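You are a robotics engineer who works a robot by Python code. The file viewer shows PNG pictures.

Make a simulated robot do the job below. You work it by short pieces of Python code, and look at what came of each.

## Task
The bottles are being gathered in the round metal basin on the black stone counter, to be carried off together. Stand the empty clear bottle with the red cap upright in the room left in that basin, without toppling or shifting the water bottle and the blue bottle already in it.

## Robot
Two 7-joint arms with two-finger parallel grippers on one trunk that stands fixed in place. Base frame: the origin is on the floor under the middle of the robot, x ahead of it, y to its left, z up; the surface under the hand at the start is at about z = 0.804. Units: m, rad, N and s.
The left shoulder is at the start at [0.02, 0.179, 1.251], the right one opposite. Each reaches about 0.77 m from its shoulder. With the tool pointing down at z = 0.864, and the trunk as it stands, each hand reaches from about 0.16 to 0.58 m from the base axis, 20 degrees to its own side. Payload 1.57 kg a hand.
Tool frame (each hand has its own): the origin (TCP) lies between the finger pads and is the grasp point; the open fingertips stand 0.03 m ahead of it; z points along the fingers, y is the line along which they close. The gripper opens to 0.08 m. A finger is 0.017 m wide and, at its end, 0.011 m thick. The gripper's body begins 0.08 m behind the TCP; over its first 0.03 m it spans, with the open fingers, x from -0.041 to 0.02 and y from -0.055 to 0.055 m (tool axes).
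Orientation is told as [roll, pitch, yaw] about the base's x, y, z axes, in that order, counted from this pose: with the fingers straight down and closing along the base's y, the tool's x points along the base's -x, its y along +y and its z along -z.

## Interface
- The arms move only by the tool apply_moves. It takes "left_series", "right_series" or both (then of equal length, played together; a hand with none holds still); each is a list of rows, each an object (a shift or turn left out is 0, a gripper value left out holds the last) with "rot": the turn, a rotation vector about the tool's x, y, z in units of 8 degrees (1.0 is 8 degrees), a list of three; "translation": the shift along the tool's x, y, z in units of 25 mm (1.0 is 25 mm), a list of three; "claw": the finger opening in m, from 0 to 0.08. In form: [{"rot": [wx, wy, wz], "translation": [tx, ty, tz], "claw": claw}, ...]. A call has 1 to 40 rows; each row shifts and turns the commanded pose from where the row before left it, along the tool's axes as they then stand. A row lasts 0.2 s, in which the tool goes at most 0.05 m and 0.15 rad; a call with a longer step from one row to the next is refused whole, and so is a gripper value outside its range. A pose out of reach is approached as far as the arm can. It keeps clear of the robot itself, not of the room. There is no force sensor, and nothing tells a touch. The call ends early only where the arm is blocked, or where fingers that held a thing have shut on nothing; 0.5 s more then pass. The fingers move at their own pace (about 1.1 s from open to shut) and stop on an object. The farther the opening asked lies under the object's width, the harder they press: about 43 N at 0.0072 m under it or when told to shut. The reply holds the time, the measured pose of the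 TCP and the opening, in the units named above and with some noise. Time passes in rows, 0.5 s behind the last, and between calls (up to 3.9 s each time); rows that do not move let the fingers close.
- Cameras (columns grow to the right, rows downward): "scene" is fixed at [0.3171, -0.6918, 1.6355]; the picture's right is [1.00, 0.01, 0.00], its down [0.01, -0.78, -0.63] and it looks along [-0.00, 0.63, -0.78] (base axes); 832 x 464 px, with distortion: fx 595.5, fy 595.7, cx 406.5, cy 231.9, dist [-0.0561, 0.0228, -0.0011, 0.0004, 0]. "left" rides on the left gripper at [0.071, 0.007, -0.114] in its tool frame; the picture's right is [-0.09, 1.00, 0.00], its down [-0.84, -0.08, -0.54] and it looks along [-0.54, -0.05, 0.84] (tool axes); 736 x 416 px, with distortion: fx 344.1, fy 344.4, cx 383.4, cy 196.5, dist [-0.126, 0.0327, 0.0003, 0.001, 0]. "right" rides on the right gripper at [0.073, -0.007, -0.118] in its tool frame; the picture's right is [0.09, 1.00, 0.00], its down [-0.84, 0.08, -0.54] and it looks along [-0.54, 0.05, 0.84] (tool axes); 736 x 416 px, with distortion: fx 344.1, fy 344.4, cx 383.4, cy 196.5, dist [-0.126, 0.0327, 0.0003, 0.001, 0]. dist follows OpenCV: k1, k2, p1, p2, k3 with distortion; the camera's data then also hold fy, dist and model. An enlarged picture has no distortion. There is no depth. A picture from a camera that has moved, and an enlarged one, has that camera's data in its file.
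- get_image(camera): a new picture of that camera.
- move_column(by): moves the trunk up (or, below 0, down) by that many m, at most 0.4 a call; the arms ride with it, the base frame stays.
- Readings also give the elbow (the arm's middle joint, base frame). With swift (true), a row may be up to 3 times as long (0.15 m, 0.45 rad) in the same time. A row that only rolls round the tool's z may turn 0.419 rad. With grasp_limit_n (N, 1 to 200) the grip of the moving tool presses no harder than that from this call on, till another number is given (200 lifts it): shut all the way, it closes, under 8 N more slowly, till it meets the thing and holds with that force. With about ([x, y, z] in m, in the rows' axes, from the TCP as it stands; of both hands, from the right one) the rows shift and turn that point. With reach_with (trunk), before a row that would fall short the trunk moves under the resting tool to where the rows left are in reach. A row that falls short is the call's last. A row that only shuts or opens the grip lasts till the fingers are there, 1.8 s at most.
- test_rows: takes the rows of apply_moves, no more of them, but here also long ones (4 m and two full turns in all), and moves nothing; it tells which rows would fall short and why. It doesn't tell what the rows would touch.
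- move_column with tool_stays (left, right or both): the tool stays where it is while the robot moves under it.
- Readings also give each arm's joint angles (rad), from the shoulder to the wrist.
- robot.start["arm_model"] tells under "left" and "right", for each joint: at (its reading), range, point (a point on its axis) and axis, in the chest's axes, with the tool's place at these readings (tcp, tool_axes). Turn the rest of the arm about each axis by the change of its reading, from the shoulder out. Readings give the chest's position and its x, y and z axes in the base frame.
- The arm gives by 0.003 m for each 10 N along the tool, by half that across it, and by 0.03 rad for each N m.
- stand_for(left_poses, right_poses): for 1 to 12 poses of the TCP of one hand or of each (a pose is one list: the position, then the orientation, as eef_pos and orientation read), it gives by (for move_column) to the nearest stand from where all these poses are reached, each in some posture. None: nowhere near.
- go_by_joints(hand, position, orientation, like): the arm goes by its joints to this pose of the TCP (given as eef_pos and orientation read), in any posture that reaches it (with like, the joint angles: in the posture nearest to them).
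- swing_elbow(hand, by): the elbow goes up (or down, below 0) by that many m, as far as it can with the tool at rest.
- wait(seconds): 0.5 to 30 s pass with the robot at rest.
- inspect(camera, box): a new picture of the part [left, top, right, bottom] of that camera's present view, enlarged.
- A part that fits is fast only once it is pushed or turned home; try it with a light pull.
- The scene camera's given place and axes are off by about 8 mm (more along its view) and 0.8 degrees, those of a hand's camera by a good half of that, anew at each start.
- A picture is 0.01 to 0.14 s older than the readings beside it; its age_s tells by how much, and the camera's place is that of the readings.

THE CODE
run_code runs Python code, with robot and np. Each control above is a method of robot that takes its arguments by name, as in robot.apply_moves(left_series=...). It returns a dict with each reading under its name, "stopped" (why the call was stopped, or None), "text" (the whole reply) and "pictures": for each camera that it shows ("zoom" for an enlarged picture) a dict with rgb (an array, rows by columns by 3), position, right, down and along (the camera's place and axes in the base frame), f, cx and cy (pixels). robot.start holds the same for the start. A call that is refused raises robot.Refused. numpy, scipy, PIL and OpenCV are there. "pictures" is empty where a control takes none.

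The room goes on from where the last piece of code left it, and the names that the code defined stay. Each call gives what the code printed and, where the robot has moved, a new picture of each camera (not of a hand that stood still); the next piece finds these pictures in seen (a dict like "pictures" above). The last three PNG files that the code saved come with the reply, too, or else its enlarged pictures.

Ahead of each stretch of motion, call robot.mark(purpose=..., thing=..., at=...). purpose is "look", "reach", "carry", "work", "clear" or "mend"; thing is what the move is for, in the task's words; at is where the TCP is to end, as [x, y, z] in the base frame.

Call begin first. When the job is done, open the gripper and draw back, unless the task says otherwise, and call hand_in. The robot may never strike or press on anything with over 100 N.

Request:
begin()

```text
The code runs in /workdir/runs/start0.
time_s: 0.0
left_eef_pos: [0.4595, -0.0509, 1.1641]
left_orientation: [-0.001, 0.0, -0.001]
left_finger_gap: 0.0797
left_joint angles: [1.574, -0.024, -1.066, 1.066, 1.312, -2.011, 1.035]
left_elbow: [0.3098, 0.1457, 1.2631]
right_eef_pos: [0.227, -0.3292, 1.1473]
right_orientation: [0.0, 0.001, 0.001]
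right_finger_gap: 0.0801
right_joint angles: [0.539, 2.002, -0.314, 2.313, -1.124, 1.511, -2.594]
right_elbow: [-0.0149, -0.4467, 1.3636]
trunk travel left (down, up): [-0.304, 0.266]
chest position: [0.0005, 0.0004, 1.2506]
chest axes: [[1.0, -0.0004, 0.0], [0.0004, 1.0, 0.0], [0.0, 0.0, 1.0]]
at 0 s; pictures: scene, right, left
```

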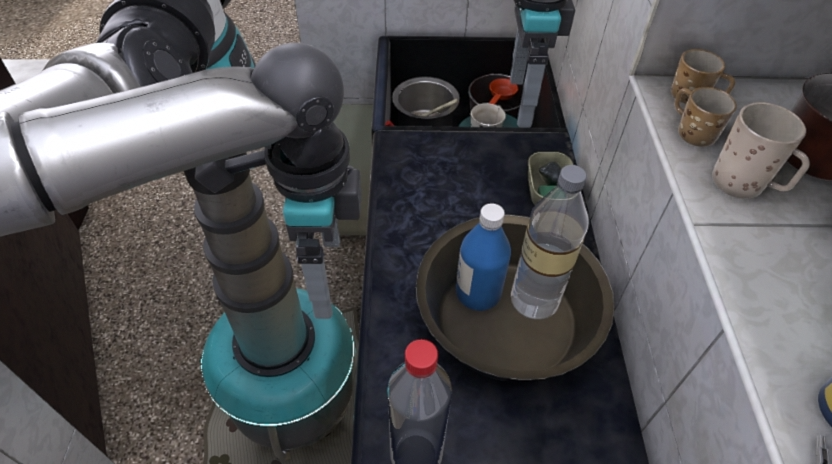

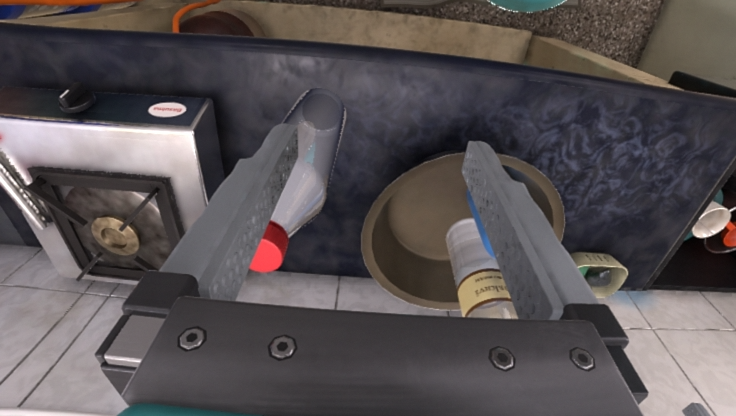

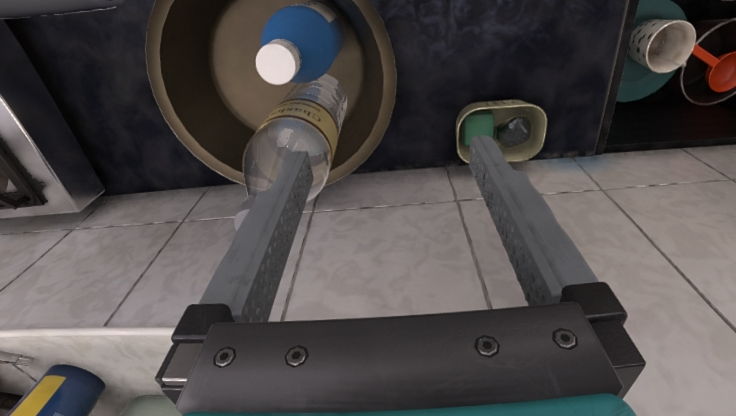

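```python
import cv2, json
from PIL import Image
S=robot.start
print([k for k in S.keys()])
for c,p in S['pictures'].items():
    print(c,{k:v for k,v in p.items() if k!='rgb'})
print(S['arm_model'])
for c in ['scene','right','left']:
    Image.fromarray(S['pictures'][c]['rgb']).resize((S['pictures'][c]['rgb'].shape[1]*2,S['pictures'][c]['rgb'].shape[0]*2),Image.LANCZOS).save(f's_{c}.png')
```

```text
['stopped', 'text', 'time_s', 'left_eef_pos', 'left_orientation', 'left_finger_gap', 'left_joint angles', 'left_elbow', 'right_eef_pos', 'right_orientation', 'right_finger_gap', 'right_joint angles', 'right_elbow', 'trunk travel left (down, up)', 'chest position', 'chest axes', 'pictures', 'arm_model']
scene {'position': array([ 0.3171, -0.6918,  1.6355]), 'right': array([1.    , 0.0071, 0.    ]), 'down': array([ 0.0055, -0.7798, -0.626 ]), 'along': array([-0.0044,  0.626 , -0.7798]), 'f': 595.5, 'cx': 406.5, 'cy': 231.9, 'fy': 595.7, 'dist': array([-0.0561,  0.0228, -0.0011,  0.0004,  0.    ]), 'model': 'radial', 'age_s': 0.12}
right {'position': array([ 0.1558, -0.3342,  1.2657]), 'right': array([-0.0903,  0.9959, -0.0021]), 'down': array([0.8373, 0.0772, 0.5413]), 'along': array([ 0.5393,  0.047 , -0.8409]), 'f': 344.1, 'cx': 383.4, 'cy': 196.5, 'fy': 344.4, 'dist': array([-0.126 ,  0.0327,  0.0003,  0.001 ,  0.    ]), 'model': 'radial', 'age_s': 0.097}
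left {'position': array([ 0.3875, -0.0433,  1.277 ]), 'right': array([0.0917, 0.9958, 0.0018]), 'down': array([ 0.8366, -0.0781,  0.5421]), 'along': array([ 0.54  , -0.0482, -0.8403]), 'f': 344.1, 'cx': 383.4, 'cy': 196.5, 'fy': 344.4, 'dist': array([-0.126 ,  0.0327,  0.0003,  0.001 ,  0.    ]), 'model': 'radial', 'age_s': 0.104}
{'left': {'at': [1.57376, -0.02478, -1.0657, 1.06675, 1.31266, -2.0101, 1.03515], 'range': [[-1.15192, 2.96706], [-0.40143, 2.56563], [-2.56563, 2.56563], [0.03491, 2.51327], [-2.86234, 2.86234], [-2.00713, 2.00713], [-3.00197, 3.00197]], 'point': [[0.02, 0.1132, 0.0], [0.02, 0.1792, 0.0], [0.1073, 0.1771, 0.0003], [0.3105, 0.1473, 0.0146], [0.3754, 0.0917, 0.0446], [0.4599, -0.0505, 0.1223], [0.4599, -0.0505, 0.0673]], 'axis': [[0.0, -1.0, 0.0], [-0.0029, 0.0, 1.0], [-0.9997, 0.0247, -0.0029], [-0.0094, -0.4837, -0.8752], [-0.4627, 0.778, -0.425], [-0.8595, -0.5112, 0.0001], [0.0002, -0.0002, 1.0]], 'slides': [False, False, False, False, False, False, False], 'tcp': [0.4599, -0.0505, -0.0877], 'tool_axes': [[-1.0, -0.0009, 0.0002], [-0.0009, 1.0, 0.0002], [-0.0002, 0.0002, -1.0]]}, 'right': {'at': [0.53931, 2.00154, -0.31433, 2.31326, -1.12434, 1.51093, -2.59443], 'range': [[-1.15192, 2.96706], [-0.40143, 2.56563], [-2.56563, 2.56563], [0.03491, 2.51327], [-2.86234, 2.86234], [-2.00713, 2.00713], [-3.00197, 3.00197]], 'point': [[0.02, -0.1132, 0.0], [0.02, -0.1792, 0.0], [0.0013, -0.2586, 0.0313], [-0.0152, -0.4475, 0.1113], [0.072, -0.4242, 0.1184], [0.2278, -0.3294, 0.1074], [0.2278, -0.3294, 0.0524]], 'axis': [[0.0, -1.0, 0.0], [-0.8581, 0.0, -0.5135], [-0.2144, -0.9087, 0.3583], [-0.1783, 0.3971, 0.9003], [0.8526, 0.5191, -0.0601], [-0.5201, 0.8541, -0.0001], [-0.0002, -0.0002, -1.0]], 'slides': [False, False, False, False, False, False, False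], 'tcp': [0.2278, -0.3294, -0.1026], 'tool_axes': [[-1.0, 0.0003, 0.0002], [0.0003, 1.0, -0.0002], [-0.0002, -0.0002, -1.0]]}}
at 0 s; pictures: s_scene.png, s_right.png, s_left.png
```

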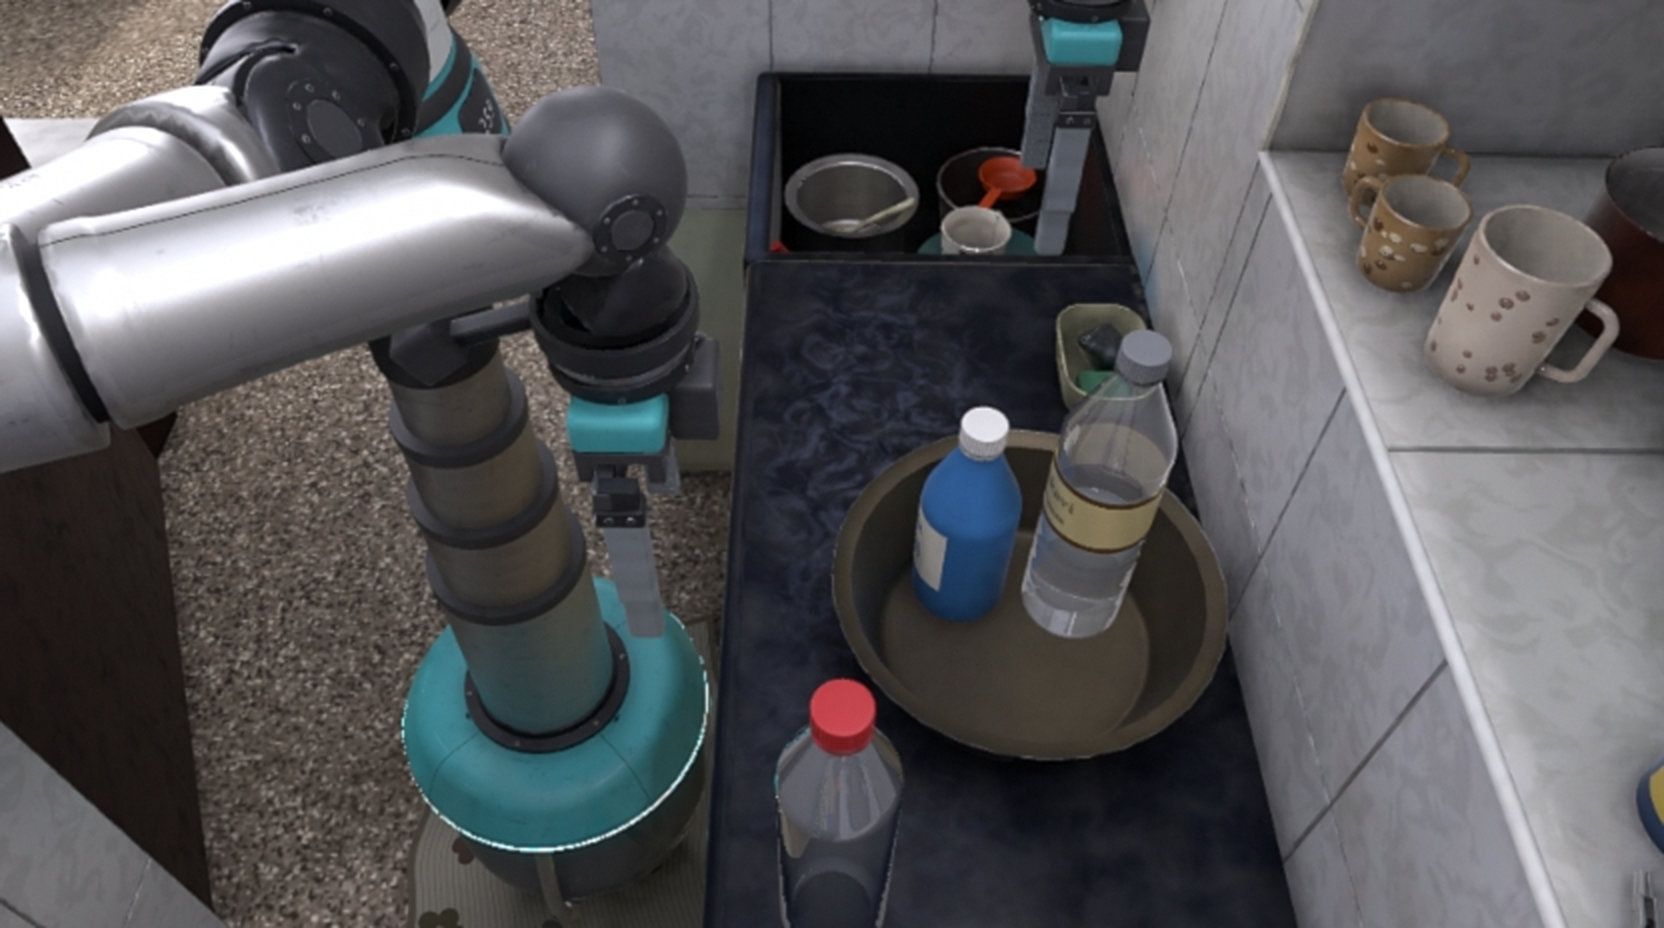

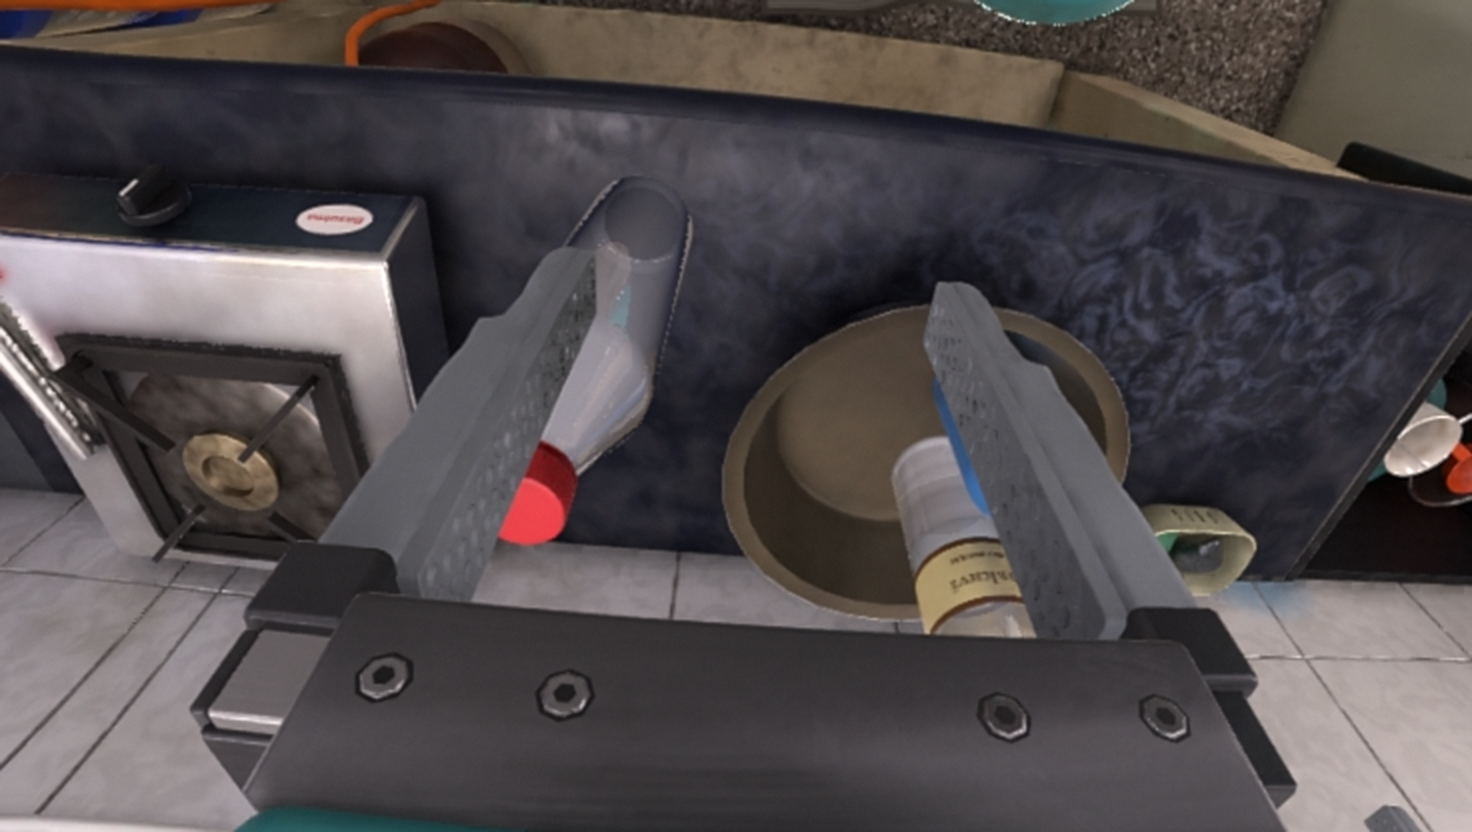

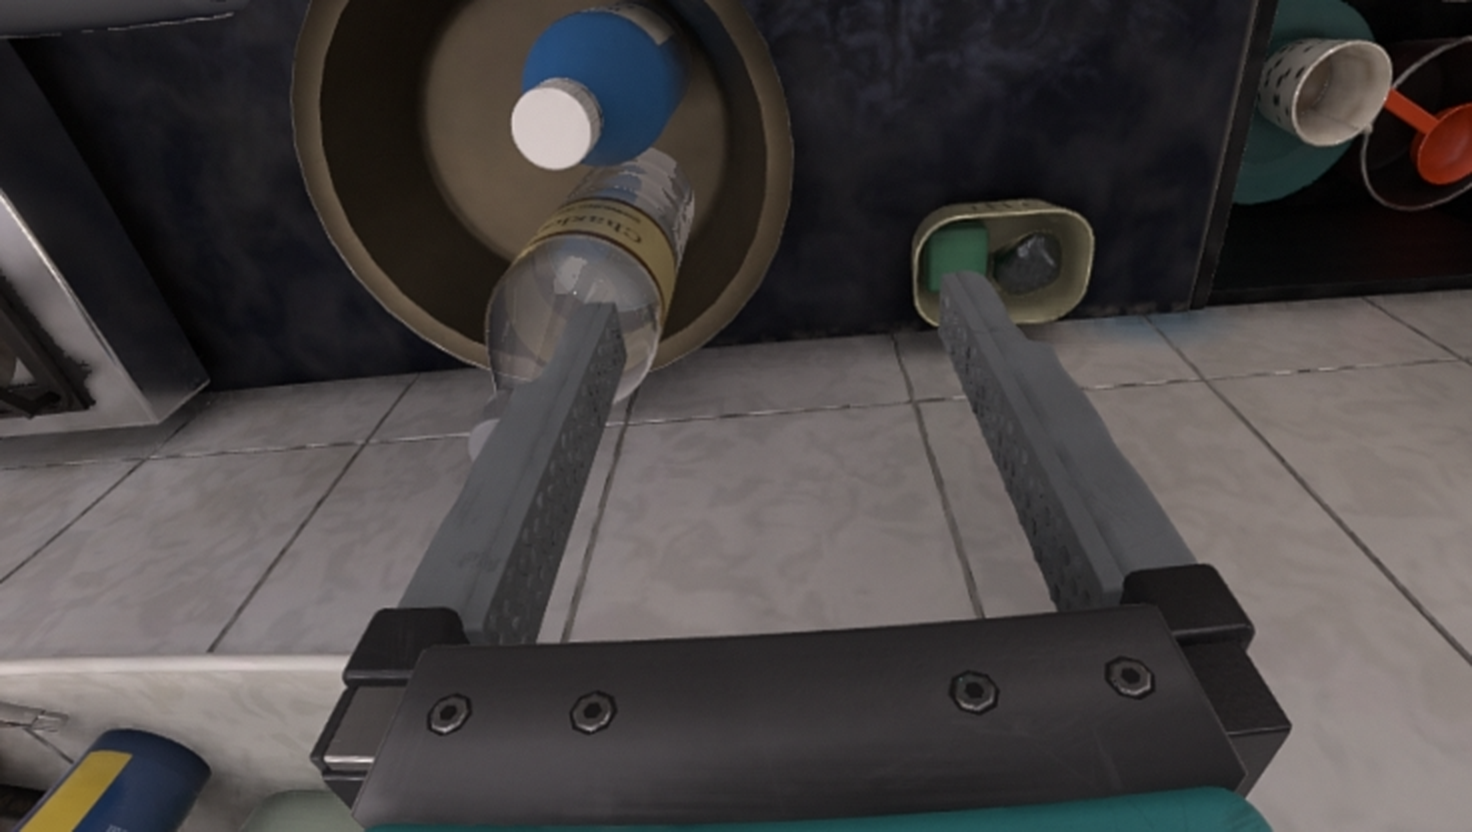

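```python
Z={}
def zoom(cam,box,name):
    r=robot.inspect(camera=cam,box=box)
    p=r['pictures']['zoom']; Z[name]=p
    Image.fromarray(p['rgb']).save(name+'.png')
    print(name,p['rgb'].shape,{k:v for k,v in p.items() if k!='rgb'})
    return p
zoom('scene',[340,324,500,464],'z1');
zoom('right',[215,70,385,290],'z2');
zoom('scene',[400,150,640,400],'z3');
```

```text
z1 (461, 832, 3) {'position': array([ 0.3171, -0.6918,  1.6355]), 'right': array([1.    , 0.0071, 0.    ]), 'down': array([ 0.0055, -0.7798, -0.626 ]), 'along': array([-0.0044,  0.626 , -0.7798]), 'f': 1929.8, 'cx': 371.8, 'cy': -299.1, 'age_s': 0.12}
z2 (416, 736, 3) {'position': array([ 0.1558, -0.3342,  1.2657]), 'right': array([-0.0903,  0.9959, -0.0021]), 'down': array([0.8373, 0.0772, 0.5413]), 'along': array([ 0.5393,  0.047 , -0.8409]), 'f': 622.2, 'cx': 526.5, 'cy': 240.0, 'age_s': 0.097}
z3 (461, 832, 3) {'position': array([ 0.3171, -0.6918,  1.6355]), 'right': array([1.    , 0.0071, 0.    ]), 'down': array([ 0.0055, -0.7798, -0.626 ]), 'along': array([-0.0044,  0.626 , -0.7798]), 'f': 1085.4, 'cx': 206.5, 'cy': 150.2, 'age_s': 0.12}
at 0 s; pictures: z1.png, z2.png, z3.png
```

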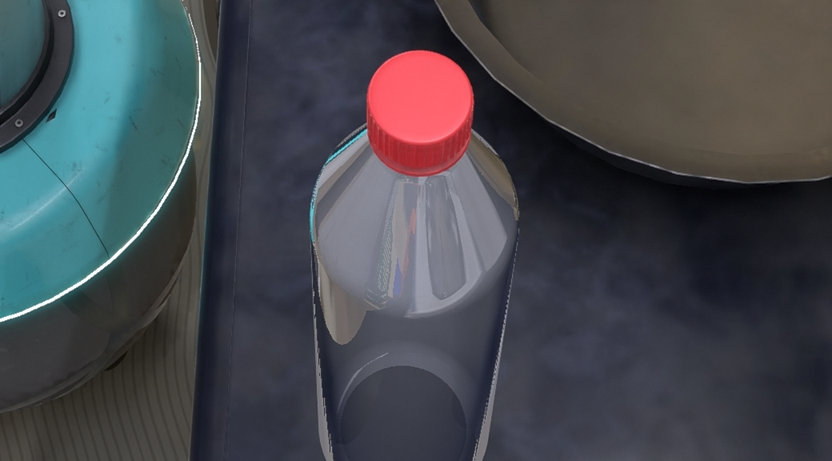

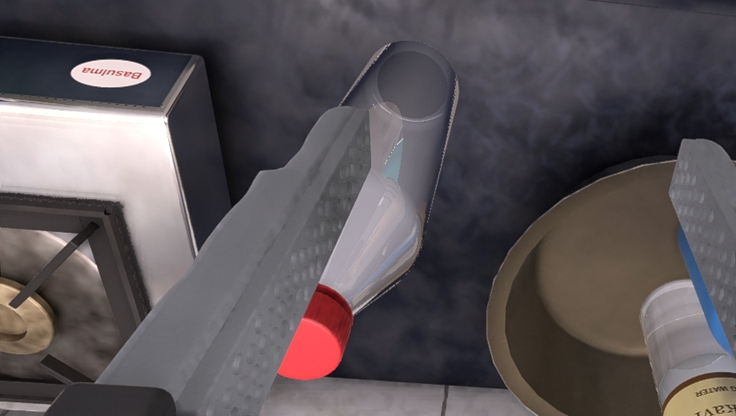

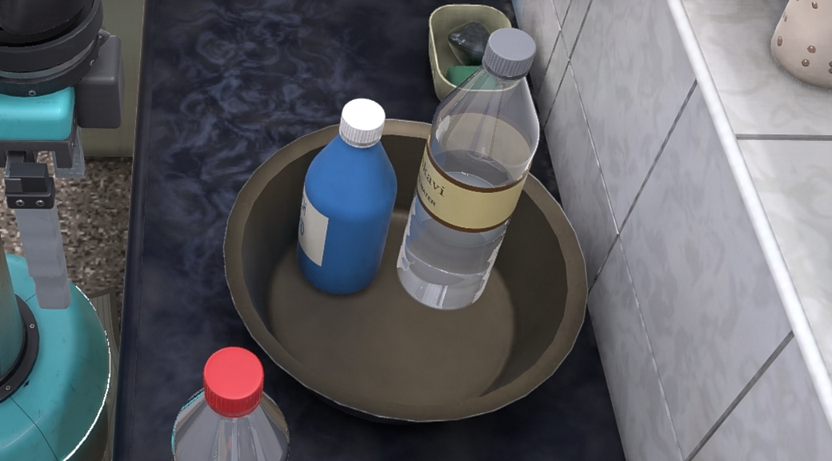

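```python
from scipy.optimize import least_squares
from scipy.spatial.transform import Rotation as Rot
def ray(p,u,v):
    fy=p.get('fy',p['f'])
    if 'dist' in p:
        K=np.array([[p['f'],0,p['cx']],[0,fy,p['cy']],[0,0,1]])
        x,y=cv2.undistortPointsIter(np.array([[[u,v]]],float),K,np.array(p['dist']),None,None,(3,50,1e-9))[0,0]
    else: x,y=(u-p['cx'])/p['f'],(v-p['cy'])/fy
    d=p['right']*x+p['down']*y+p['along']
    return np.array(p['position']),d/np.linalg.norm(d)
def proj(p,X):
    X=np.atleast_2d(X)-p['position']
    z=X@p['along']; x=X@p['right']/z; y=X@p['down']/z
    if 'dist' in p:
        k1,k2,p1,p2,k3=p['dist']; r2=x*x+y*y; s=1+k1*r2+k2*r2**2
        x,y=x*s+2*p1*x*y+p2*(r2+2*x*x), y*s+p1*(r2+2*y*y)+2*p2*x*y
    return np.c_[p['f']*x+p['cx'],p.get('fy',p['f'])*y+p['cy']]
def onz(p,u,v,z):
    o,d=ray(p,u,v); return o+d*(z-o[2])/d[2]
def tri(*rs):
    A=np.zeros((3,3));b=np.zeros(3)
    for o,d in rs:
        M=np.eye(3)-np.outer(d,d);A+=M;b+=M@o
    X=np.linalg.solve(A,b)
    return X,[round(float(np.linalg.norm(np.cross(X-o,d))),4) for o,d in rs]
np.set_printoptions(precision=4,suppress=True)
P=S['pictures']
print('redcap',tri(ray(Z['z1'],420,96),ray(Z['z2'],307,348)))
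print('redfoot',tri(ray(Z['z1'],403,425),ray(Z['z2'],412,85)))
print(onz(Z['z1'],403,425,.804),onz(Z['z2'],412,85,.804))
print('white cap',tri(ray(Z['z3'],363,114),ray(P['left'],553/2,127/2)))
print('grey cap',tri(ray(Z['z3'],512,45),ray(P['left'],497/2,447/2)))
print('tub corner', tri(ray(P['right'],1200/2,560/2),ray(P['left'],1003/2,263/2),ray(P['scene'],1102/2,355/2)))
print('cup', tri(ray(P['right'],1425/2,445/2),ray(P['left'],1342/2,92/2),ray(P['scene'],976/2,230/2)))
zoom('left',[120,0,420,230],'z4');
zoom('right',[340,130,600,330],'z5');
zoom('right',[235,205,315,285],'z6');
```

```text
redcap (array([ 0.3311, -0.4064,  1.082 ]), [0.0011, 0.0011])
redfoot (array([ 0.3285, -0.4113,  0.7814]), [0.0003, 0.0003])
[ 0.3284 -0.4185  0.804 ] [ 0.3202 -0.4078  0.804 ]
white cap (array([ 0.4359, -0.1352,  0.9886]), [0.0002, 0.0002])
grey cap (array([ 0.5275, -0.1532,  1.0839]), [0.0016, 0.0016])
tub corner (array([0.5859, 0.1085, 0.8233]), [0.0109, 0.0008, 0.0105])
cup (array([0.5004, 0.4095, 0.7224]), [0.0066, 0.0051, 0.0106])
z4 (416, 736, 3) {'position': array([ 0.3875, -0.0433,  1.277 ]), 'right': array([0.0917, 0.9958, 0.0018]), 'down': array([ 0.8366, -0.0781,  0.5421]), 'along': array([ 0.54  , -0.0482, -0.8403]), 'f': 561.3, 'cx': 576.7, 'cy': 357.2, 'age_s': 0.104}
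z5 (416, 736, 3) {'position': array([ 0.1558, -0.3342,  1.2657]), 'right': array([-0.0903,  0.9959, -0.0021]), 'down': array([0.8373, 0.0772, 0.5413]), 'along': array([ 0.5393,  0.047 , -0.8409]), 'f': 673.2, 'cx': 185.2, 'cy': 137.2, 'age_s': 0.097}
z6 (416, 736, 3) {'position': array([ 0.1558, -0.3342,  1.2657]), 'right': array([-0.0903,  0.9959, -0.0021]), 'down': array([0.8373, 0.0772, 0.5413]), 'along': array([ 0.5393,  0.047 , -0.8409]), 'f': 1727.8, 'cx': 925.8, 'cy': -42.9, 'age_s': 0.097}
at 0 s; pictures: z4.png, z5.png, z6.png
```

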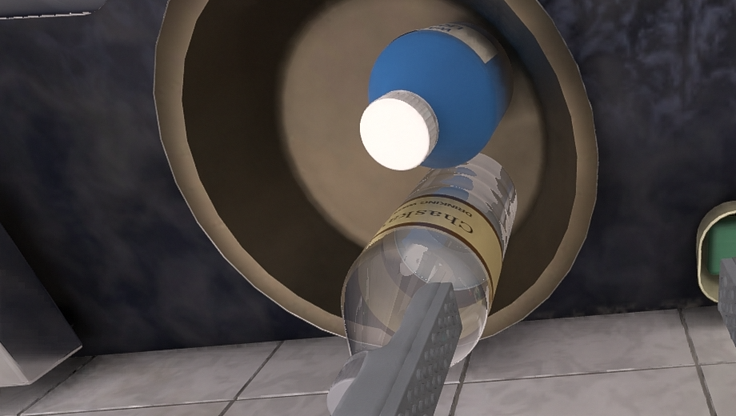

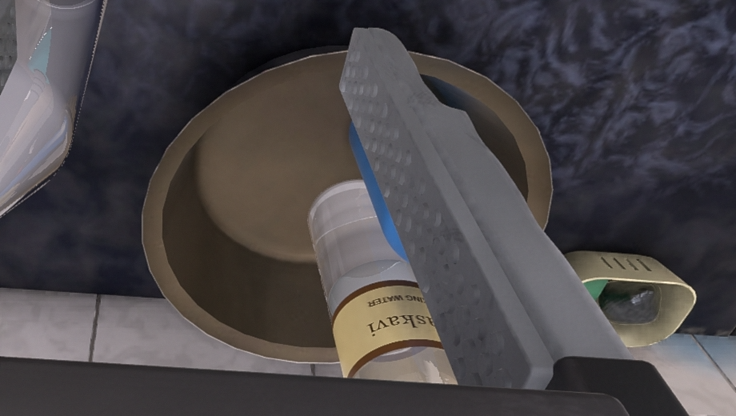

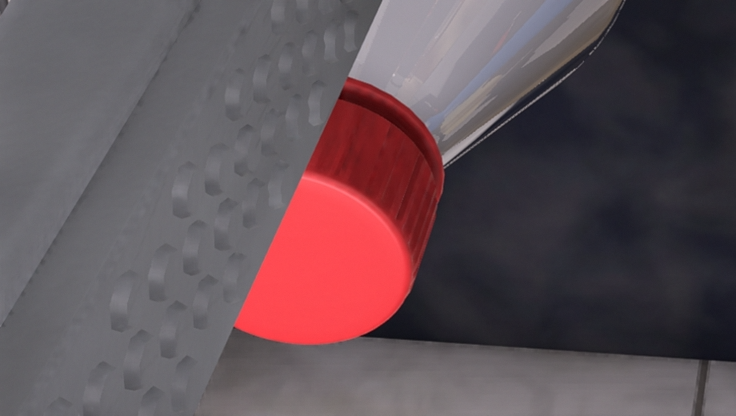

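```python
rim={'z3':[(224,255),(229,215),(255,171),(297,139),(410,120),(545,188),(570,222),(588,285),(578,335),(540,384),(490,412),(425,422),(350,407),(290,376),(245,325),(230,290)],
'z4':[(163,5),(154,52),(154,105),(163,152),(197,226),(251,287),(320,330),(515,325),(570,272),(598,190),(591,108),(555,25)],
'z5':[(142,220),(149,180),(192,118),(260,72),(335,51),(440,59),(498,84),(536,127),(552,170),(549,215),(150,271),(185,320),(240,349),(300,362)]}
def circ_res(c,r,pts,cams):
    out=[]
    for k,l in pts.items():
        p=cams[k]
        for u,v in l:
            X=onz(p,u,v,c[2]); out.append(np.hypot(*(X[:2]-c[:2]))-r)
    return np.array(out)
r=least_squares(lambda q:circ_res(q[:3],q[3],rim,Z),[.47,-.2,.88,.15]);print('rim',r.x,r.fun)
for k in rim:
    rr=least_squares(lambda q:circ_res(np.r_[q[:2],r.x[2]],q[2],{k:rim[k]},Z),[.47,-.2,.15]);print(k,rr.x,np.std(rr.fun))
floor={'z3':[(270,300),(273,330),(515,310),(511,350),(495,385),(283,263)],'z4':[(279,90),(283,140),(305,196),(350,238),(292,42),(325,5),(545,150),(538,200)],'z5':[(197,170),(207,210),(240,245),(300,262),(203,140)]}
r2=least_squares(lambda q:circ_res(q[:3],q[3],floor,Z),[.47,-.2,.8,.1]);print('floor',r2.x,r2.fun)
cap={'z1':[(367,97),(420,50),(474,97),(420,143),(382,64),(458,64),(383,129),(458,129)],'z6':[(305,175),(350,189),(390,221),(412,266),(402,305),(365,335),(315,345),(270,341),(238,328)]}
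r3=least_squares(lambda q:circ_res(q[:3],q[3],cap,Z),[.33,-.4,1.08,.015]);print('cap',r3.x,r3.fun)
# counter edges
for z in [.78,.79,.804]:
    print(z)
    print(' front scene',onz(P['scene'],748/2,270/2,z),onz(P['scene'],705/2,920/2,z))
    print(' front right',onz(P['right'],736/2,90/2,z),onz(P['right'],1200/2,155/2,z))
    print(' back scene',onz(P['scene'],1297/2,925/2,z),onz(P['scene'],1230/2,650/2,z),onz(P['scene'],1140/2,275/2,z))
    print(' back right',onz(P['right'],680/2,552/2,z),onz(P['right'],1290/2,580/2,z))
    print(' back left',onz(P['left'],417/2,373/2,z),onz(P['left'],893/2,334/2,z),onz(P['left'],1147/2,315/2,z))
```

```text
rim [ 0.4791 -0.1879  0.8732  0.1512] [-0.0002 -0.0002 -0.0017 -0.0032 -0.0047 -0.0041 -0.0027 -0.0007 -0.0003
 -0.      0.0009  0.001   0.      0.0014  0.0006 -0.0001  0.0012 -0.0004
 -0.0009 -0.0007 -0.     -0.0002 -0.0012 -0.0003  0.0008  0.001   0.0004
  0.0005 -0.001  -0.0005 -0.0017 -0.0013 -0.0013 -0.001   0.0017  0.002
  0.0037  0.0041  0.0008  0.0033  0.002   0.003 ]
z3 [ 0.4782 -0.1904  0.1498] 0.0005835844758069967
z4 [ 0.4786 -0.1873  0.1513] 0.0005425740715665837
z5 [ 0.4813 -0.1854  0.153 ] 0.0007384873609390322
floor [ 0.4811 -0.1866  0.7891  0.1097] [ 0.0007  0.0027 -0.0011 -0.0009  0.003  -0.004  -0.0004 -0.0016  0.0001
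 -0.0032  0.0017  0.0024 -0.0011  0.0008 -0.0012  0.0002  0.0025  0.0019
 -0.0024]
cap [ 0.3305 -0.4085  1.0847  0.0166] [ 0.0003 -0.0007  0.0001 -0.0003 -0.0002 -0.0004  0.0001 -0.0003 -0.0003
  0.0003  0.0003  0.0004  0.0001  0.      0.0001  0.0004  0.0001]
0.78
 front scene [0.2414 0.258  0.78  ] [ 0.2385 -0.4207  0.78  ]
 front right [ 0.23   -0.3493  0.78  ] [ 0.2353 -0.0144  0.78  ]
 back scene [ 0.6595 -0.4236  0.78  ] [ 0.6573 -0.1995  0.78  ] [0.6574 0.2541 0.78  ]
 back right [ 0.6627 -0.3762  0.78  ] [0.6606 0.2961 0.78  ]
 back left [ 0.6579 -0.3736  0.78  ] [0.6593 0.0363 0.78  ] [0.6594 0.2499 0.78  ]
0.79
 front scene [0.2423 0.2469 0.79  ] [ 0.2394 -0.4238  0.79  ]
 front right [ 0.2284 -0.349   0.79  ] [ 0.2336 -0.021   0.79  ]
 back scene [ 0.6555 -0.4268  0.79  ] [ 0.6533 -0.2053  0.79  ] [0.6535 0.243  0.79  ]
 back right [ 0.6523 -0.3754  0.79  ] [0.6502 0.2831 0.79  ]
 back left [ 0.6524 -0.3669  0.79  ] [0.6538 0.0347 0.79  ] [0.6539 0.244  0.79  ]
0.804
 front scene [0.2436 0.2314 0.804 ] [ 0.2407 -0.4283  0.804 ]
 front right [ 0.2263 -0.3486  0.804 ] [ 0.2313 -0.0302  0.804 ]
 back scene [ 0.6499 -0.4311  0.804 ] [ 0.6477 -0.2133  0.804 ] [0.6479 0.2276 0.804 ]
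 back right [ 0.6377 -0.3741  0.804 ] [0.6356 0.2649 0.804 ]
 back left [ 0.6448 -0.3576  0.804 ] [0.6462 0.0324 0.804 ] [0.6462 0.2357 0.804 ]
at 0 s; pictures: none, as the robot has not moved
```

```python
zoom('scene',[280,230,360,330],'z7');
zoom('scene',[490,30,570,140],'z8');
zoom('scene',[410,270,620,390],'z9');
for n,h in [('z7','right'),('z8','left')]:
    T=np.array(S[h+'_eef_pos'])
    for s in [-1,1]:
        pts=[T+[dx,s*dy,-.03] for dx in [-.0085,.0085] for dy in [.04,.051]]
        print(n,s,proj(Z[n],pts).round(1).tolist())
```

```text
z7 (461, 832, 3) {'position': array([ 0.3171, -0.6918,  1.6355]), 'right': array([1.    , 0.0071, 0.    ]), 'down': array([ 0.0055, -0.7798, -0.626 ]), 'along': array([-0.0044,  0.626 , -0.7798]), 'f': 2732.2, 'cx': 814.1, 'cy': 8.5, 'age_s': 0.12}
z8 (461, 832, 3) {'position': array([ 0.3171, -0.6918,  1.6355]), 'right': array([1.    , 0.0071, 0.    ]), 'down': array([ 0.0055, -0.7798, -0.626 ]), 'along': array([-0.0044,  0.626 , -0.7798]), 'f': 2461.3, 'cx': -97.8, 'cy': 841.0, 'age_s': 0.12}
z9 (461, 832, 3) {'position': array([ 0.3171, -0.6918,  1.6355]), 'right': array([1.    , 0.0071, 0.    ]), 'down': array([ 0.0055, -0.7798, -0.626 ]), 'along': array([-0.0044,  0.626 , -0.7798]), 'f': 2253.3, 'cx': 1.1, 'cy': -144.3, 'age_s': 0.12}
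z7 -1 [[380.2, 334.2], [374.9, 377.0], [456.8, 334.6], [452.3, 377.5]]
z7 1 [[415.7, 49.7], [420.1, 14.0], [486.4, 50.1], [490.1, 14.3]]
z8 -1 [[345.8, 346.6], [349.6, 369.9], [400.5, 346.9], [404.7, 370.2]]
z8 1 [[320.3, 188.9], [317.1, 168.7], [371.6, 189.2], [367.9, 169.0]]
at 0 s; pictures: z7.png, z8.png, z9.png
```

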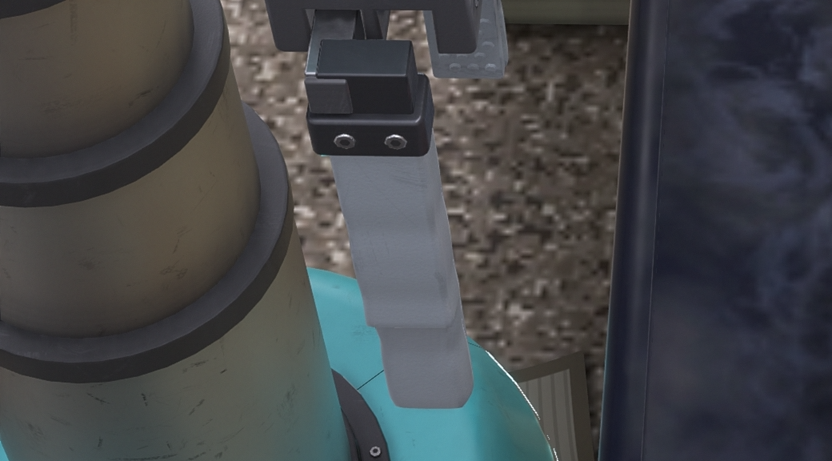

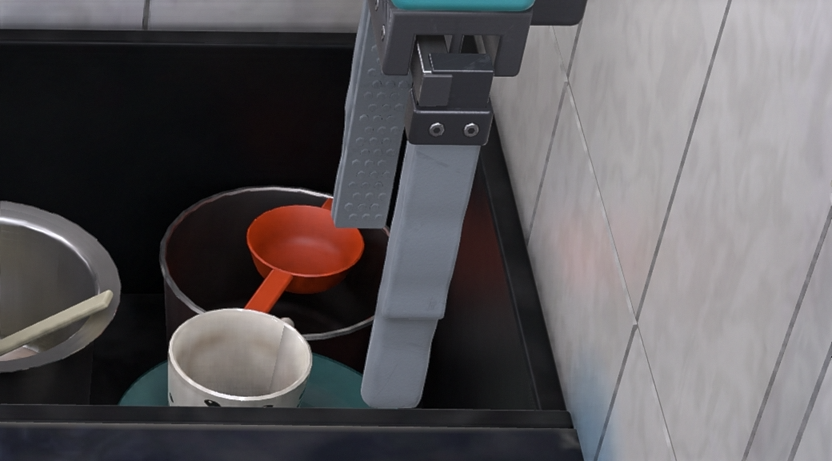

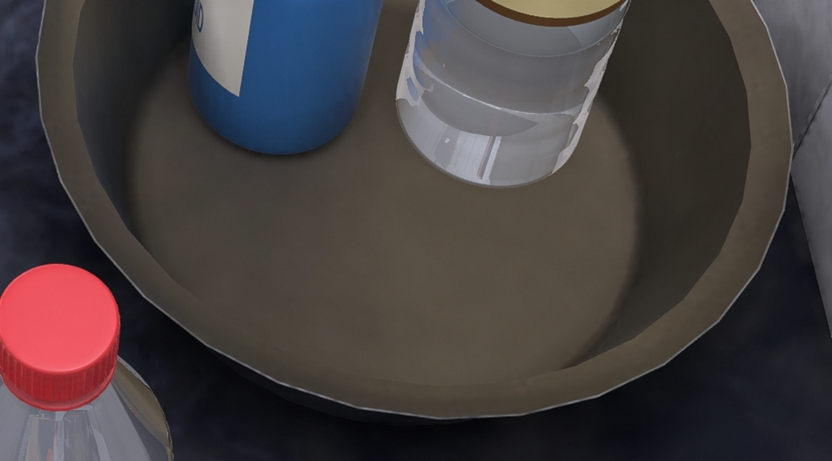

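```python
def corr(p,q):
    # q: rotation vector and shift, both in the camera's own axes
    M=np.c_[p['right'],p['down'],p['along']]
    U,_,Vt=np.linalg.svd(M);M=U@Vt
    M2=M@Rot.from_rotvec(q[:3]).as_matrix()
    n=dict(p);n['right'],n['down'],n['along']=M2.T;n['position']=np.array(p['position'])+M@q[3:6]
    return n
Z['scene']=P['scene'];Z['left']=P['left'];Z['right']=P['right']
who={'z1':0,'z3':0,'z7':0,'z8':0,'z9':0,'scene':0,'z2':1,'z5':1,'z6':1,'right':1,'z4':2,'left':2}
TR=np.array(S['right_eef_pos']);TL=np.array(S['left_eef_pos'])
known=[('z7',TR+[0,.04,-.03],(468,77)),('z7',TR+[0,-.051,-.03],(430,408)),('z8',TL+[0,.04,-.03],(360,227)),('z8',TL+[0,-.051,-.03],(391,408))]
ties=[[('z3',363,114),('z4',395,134)],
      [('left',417/2,373/2),('right',680/2,552/2)],
      [('left',365/2,441/2),('right',672/2,620/2),('scene',1338/2,822/2)],
      ]
ties=ties[:2]
back={'scene':[(1297/2,925/2),(1230/2,650/2)],'right':[(680/2,552/2),(1290/2,580/2),(40/2,490/2)],'left':[(417/2,373/2),(893/2,334/2),(1147/2,315/2)]}
floor['z9']=[(130,170),(135,120),(160,72),(138,225),(638,190),(635,250),(605,320),(570,362),(622,128)]
floor.pop('z3',None)
def cams_of(q): return {k:corr(Z[k],q[6*i:6*i+6]) for k,i in who.items()}
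def res(q):
    C=cams_of(q);o=[]
    o+=list(q[0:3]/.010)+list(q[3:6]/[.006,.006,.01])
    for i in (6,12): o+=list(q[i:i+3]/.006)+list(q[i+3:i+6]/[.003,.003,.005])
    for k,X,uv in known:
        oo,d=ray(C[k],*uv);o+=list(np.cross(X-oo,d)/.001)
    for t in ties:
        rs=[ray(C[k],u,v) for k,u,v in t];X,_=tri(*rs)
        for oo,d in rs:o+=list(np.cross(X-oo,d)/.0012)
    b=q[18:]
    o+=list(circ_res(b[:3],b[3],rim,C)/.001)
    o+=list(circ_res(np.r_[b[:2],b[4]],b[5],floor,C)/.0025)
    o+=list(circ_res(b[6:9],b[9],cap,C)/.0003)
    for k,u,v in [('z1',403,425),('z2',412,85)]:
        o+=list((onz(C[k],u,v,b[12])[:2]-b[6:8])/.0015)
    for k,l in back.items():
        for u,v in l:
            X=onz(C[k],u,v,b[10]);o.append((X[0]-b[11]-b[13]*X[1])/.0015)
    return np.array(o)
q0=np.r_[np.zeros(18),.48,-.187,.873,.151,.79,.11,.33,-.408,1.084,.016,.787,.655,.79,0]
R_=least_squares(res,q0);q=R_.x
print(q[:18].reshape(3,6));print(q[18:]);print(np.sqrt(np.diag(np.linalg.inv(R_.jac.T@R_.jac)))[18:],np.std(R_.fun))
C=cams_of(q)
print('white cap',tri(ray(C['z3'],363,114),ray(C['z4'],395,134)))
print('grey cap',tri(ray(C['z3'],512,45),ray(C['left'],497/2,447/2)))
```

```text
[[ 0.0139  0.0002 -0.0066 -0.0042  0.0012 -0.0014]
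 [-0.0057  0.0059 -0.0023  0.0009  0.0006 -0.0016]
 [-0.0028 -0.0034 -0.0021  0.001   0.0001 -0.0089]]
[ 0.4734 -0.1853  0.888   0.1491  0.8071  0.1075  0.327  -0.4041  1.0915
  0.0164  0.7943  0.6524  0.7953 -0.0005]
[0.0013 0.0022 0.0035 0.0009 0.0045 0.0009 0.0008 0.0014 0.0023 0.0001
 0.0051 0.0033 0.0052 0.0041] 0.5531496834126863
white cap (array([ 0.4307, -0.1334,  1.0039]), [0.0001, 0.0001])
grey cap (array([ 0.521 , -0.1504,  1.0962]), [0.0021, 0.0021])
at 0 s; pictures: none, as the robot has not moved
```

```python
def Rbase(o): return Rot.from_euler('xyz',o).as_matrix()@np.diag([-1.,1,-1])
def circle(c,r,n=90):
    a=np.linspace(0,2*np.pi,n);return np.c_[c[0]+r*np.cos(a),c[1]+r*np.sin(a),np.full(n,c[2])]
def overlay(p,circs,name,s=2):
    im=cv2.resize(np.ascontiguousarray(p['rgb']),None,fx=s,fy=s,interpolation=cv2.INTER_CUBIC)
    for c,r,col in circs:
        uv=(proj(p,circle(c,r))+.5)*s-.5
        cv2.polylines(im,[np.round(uv*8).astype(np.int32)],False,col,1,cv2.LINE_AA,3)
    Image.fromarray(im).save(name)
cx,cy,cz=q[24:27]
G=(0,255,0);Y=(255,255,0)
cs=[((cx,cy,cz),.0164,G),((cx,cy,cz-.021),.0164,G),((cx,cy,cz-.09),.036,Y),((cx,cy,.80),.036,Y)]
overlay(C['z1'],cs,'o1.png');overlay(C['z2'],cs,'o2.png')
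cs2=[((.4734,-.1853,.888),.149,G),((.4734,-.1853,.803),.1,G),((.4307,-.1334,.806),.035,Y),((.521,-.148,.806),.04,Y),((.458,-.232,.803),.036,(255,0,0))]
overlay(C['z3'],cs2,'o3.png')
R0=Rbase([0,0,0])
W=[TR,[.327,-.404,1.15],[.327,-.404,1.10],[.33,-.40,1.22],[.458,-.232,1.22],[.458,-.232,1.105],[.458,-.232,1.17],[.38,-.32,1.2]]
rows=[{'translation':list(R0.T@(np.array(b)-np.array(a))/.025)} for a,b in zip(W,W[1:])]
print(robot.test_rows(right_series=rows)['text'])
print(robot.stand_for(right_poses=[list(w)+[0,0,0] for w in W])['text'])
```

```text
every row is in reach
by: 0.1
at 0 s; pictures: scene, o1.png, o2.png, o3.png
```

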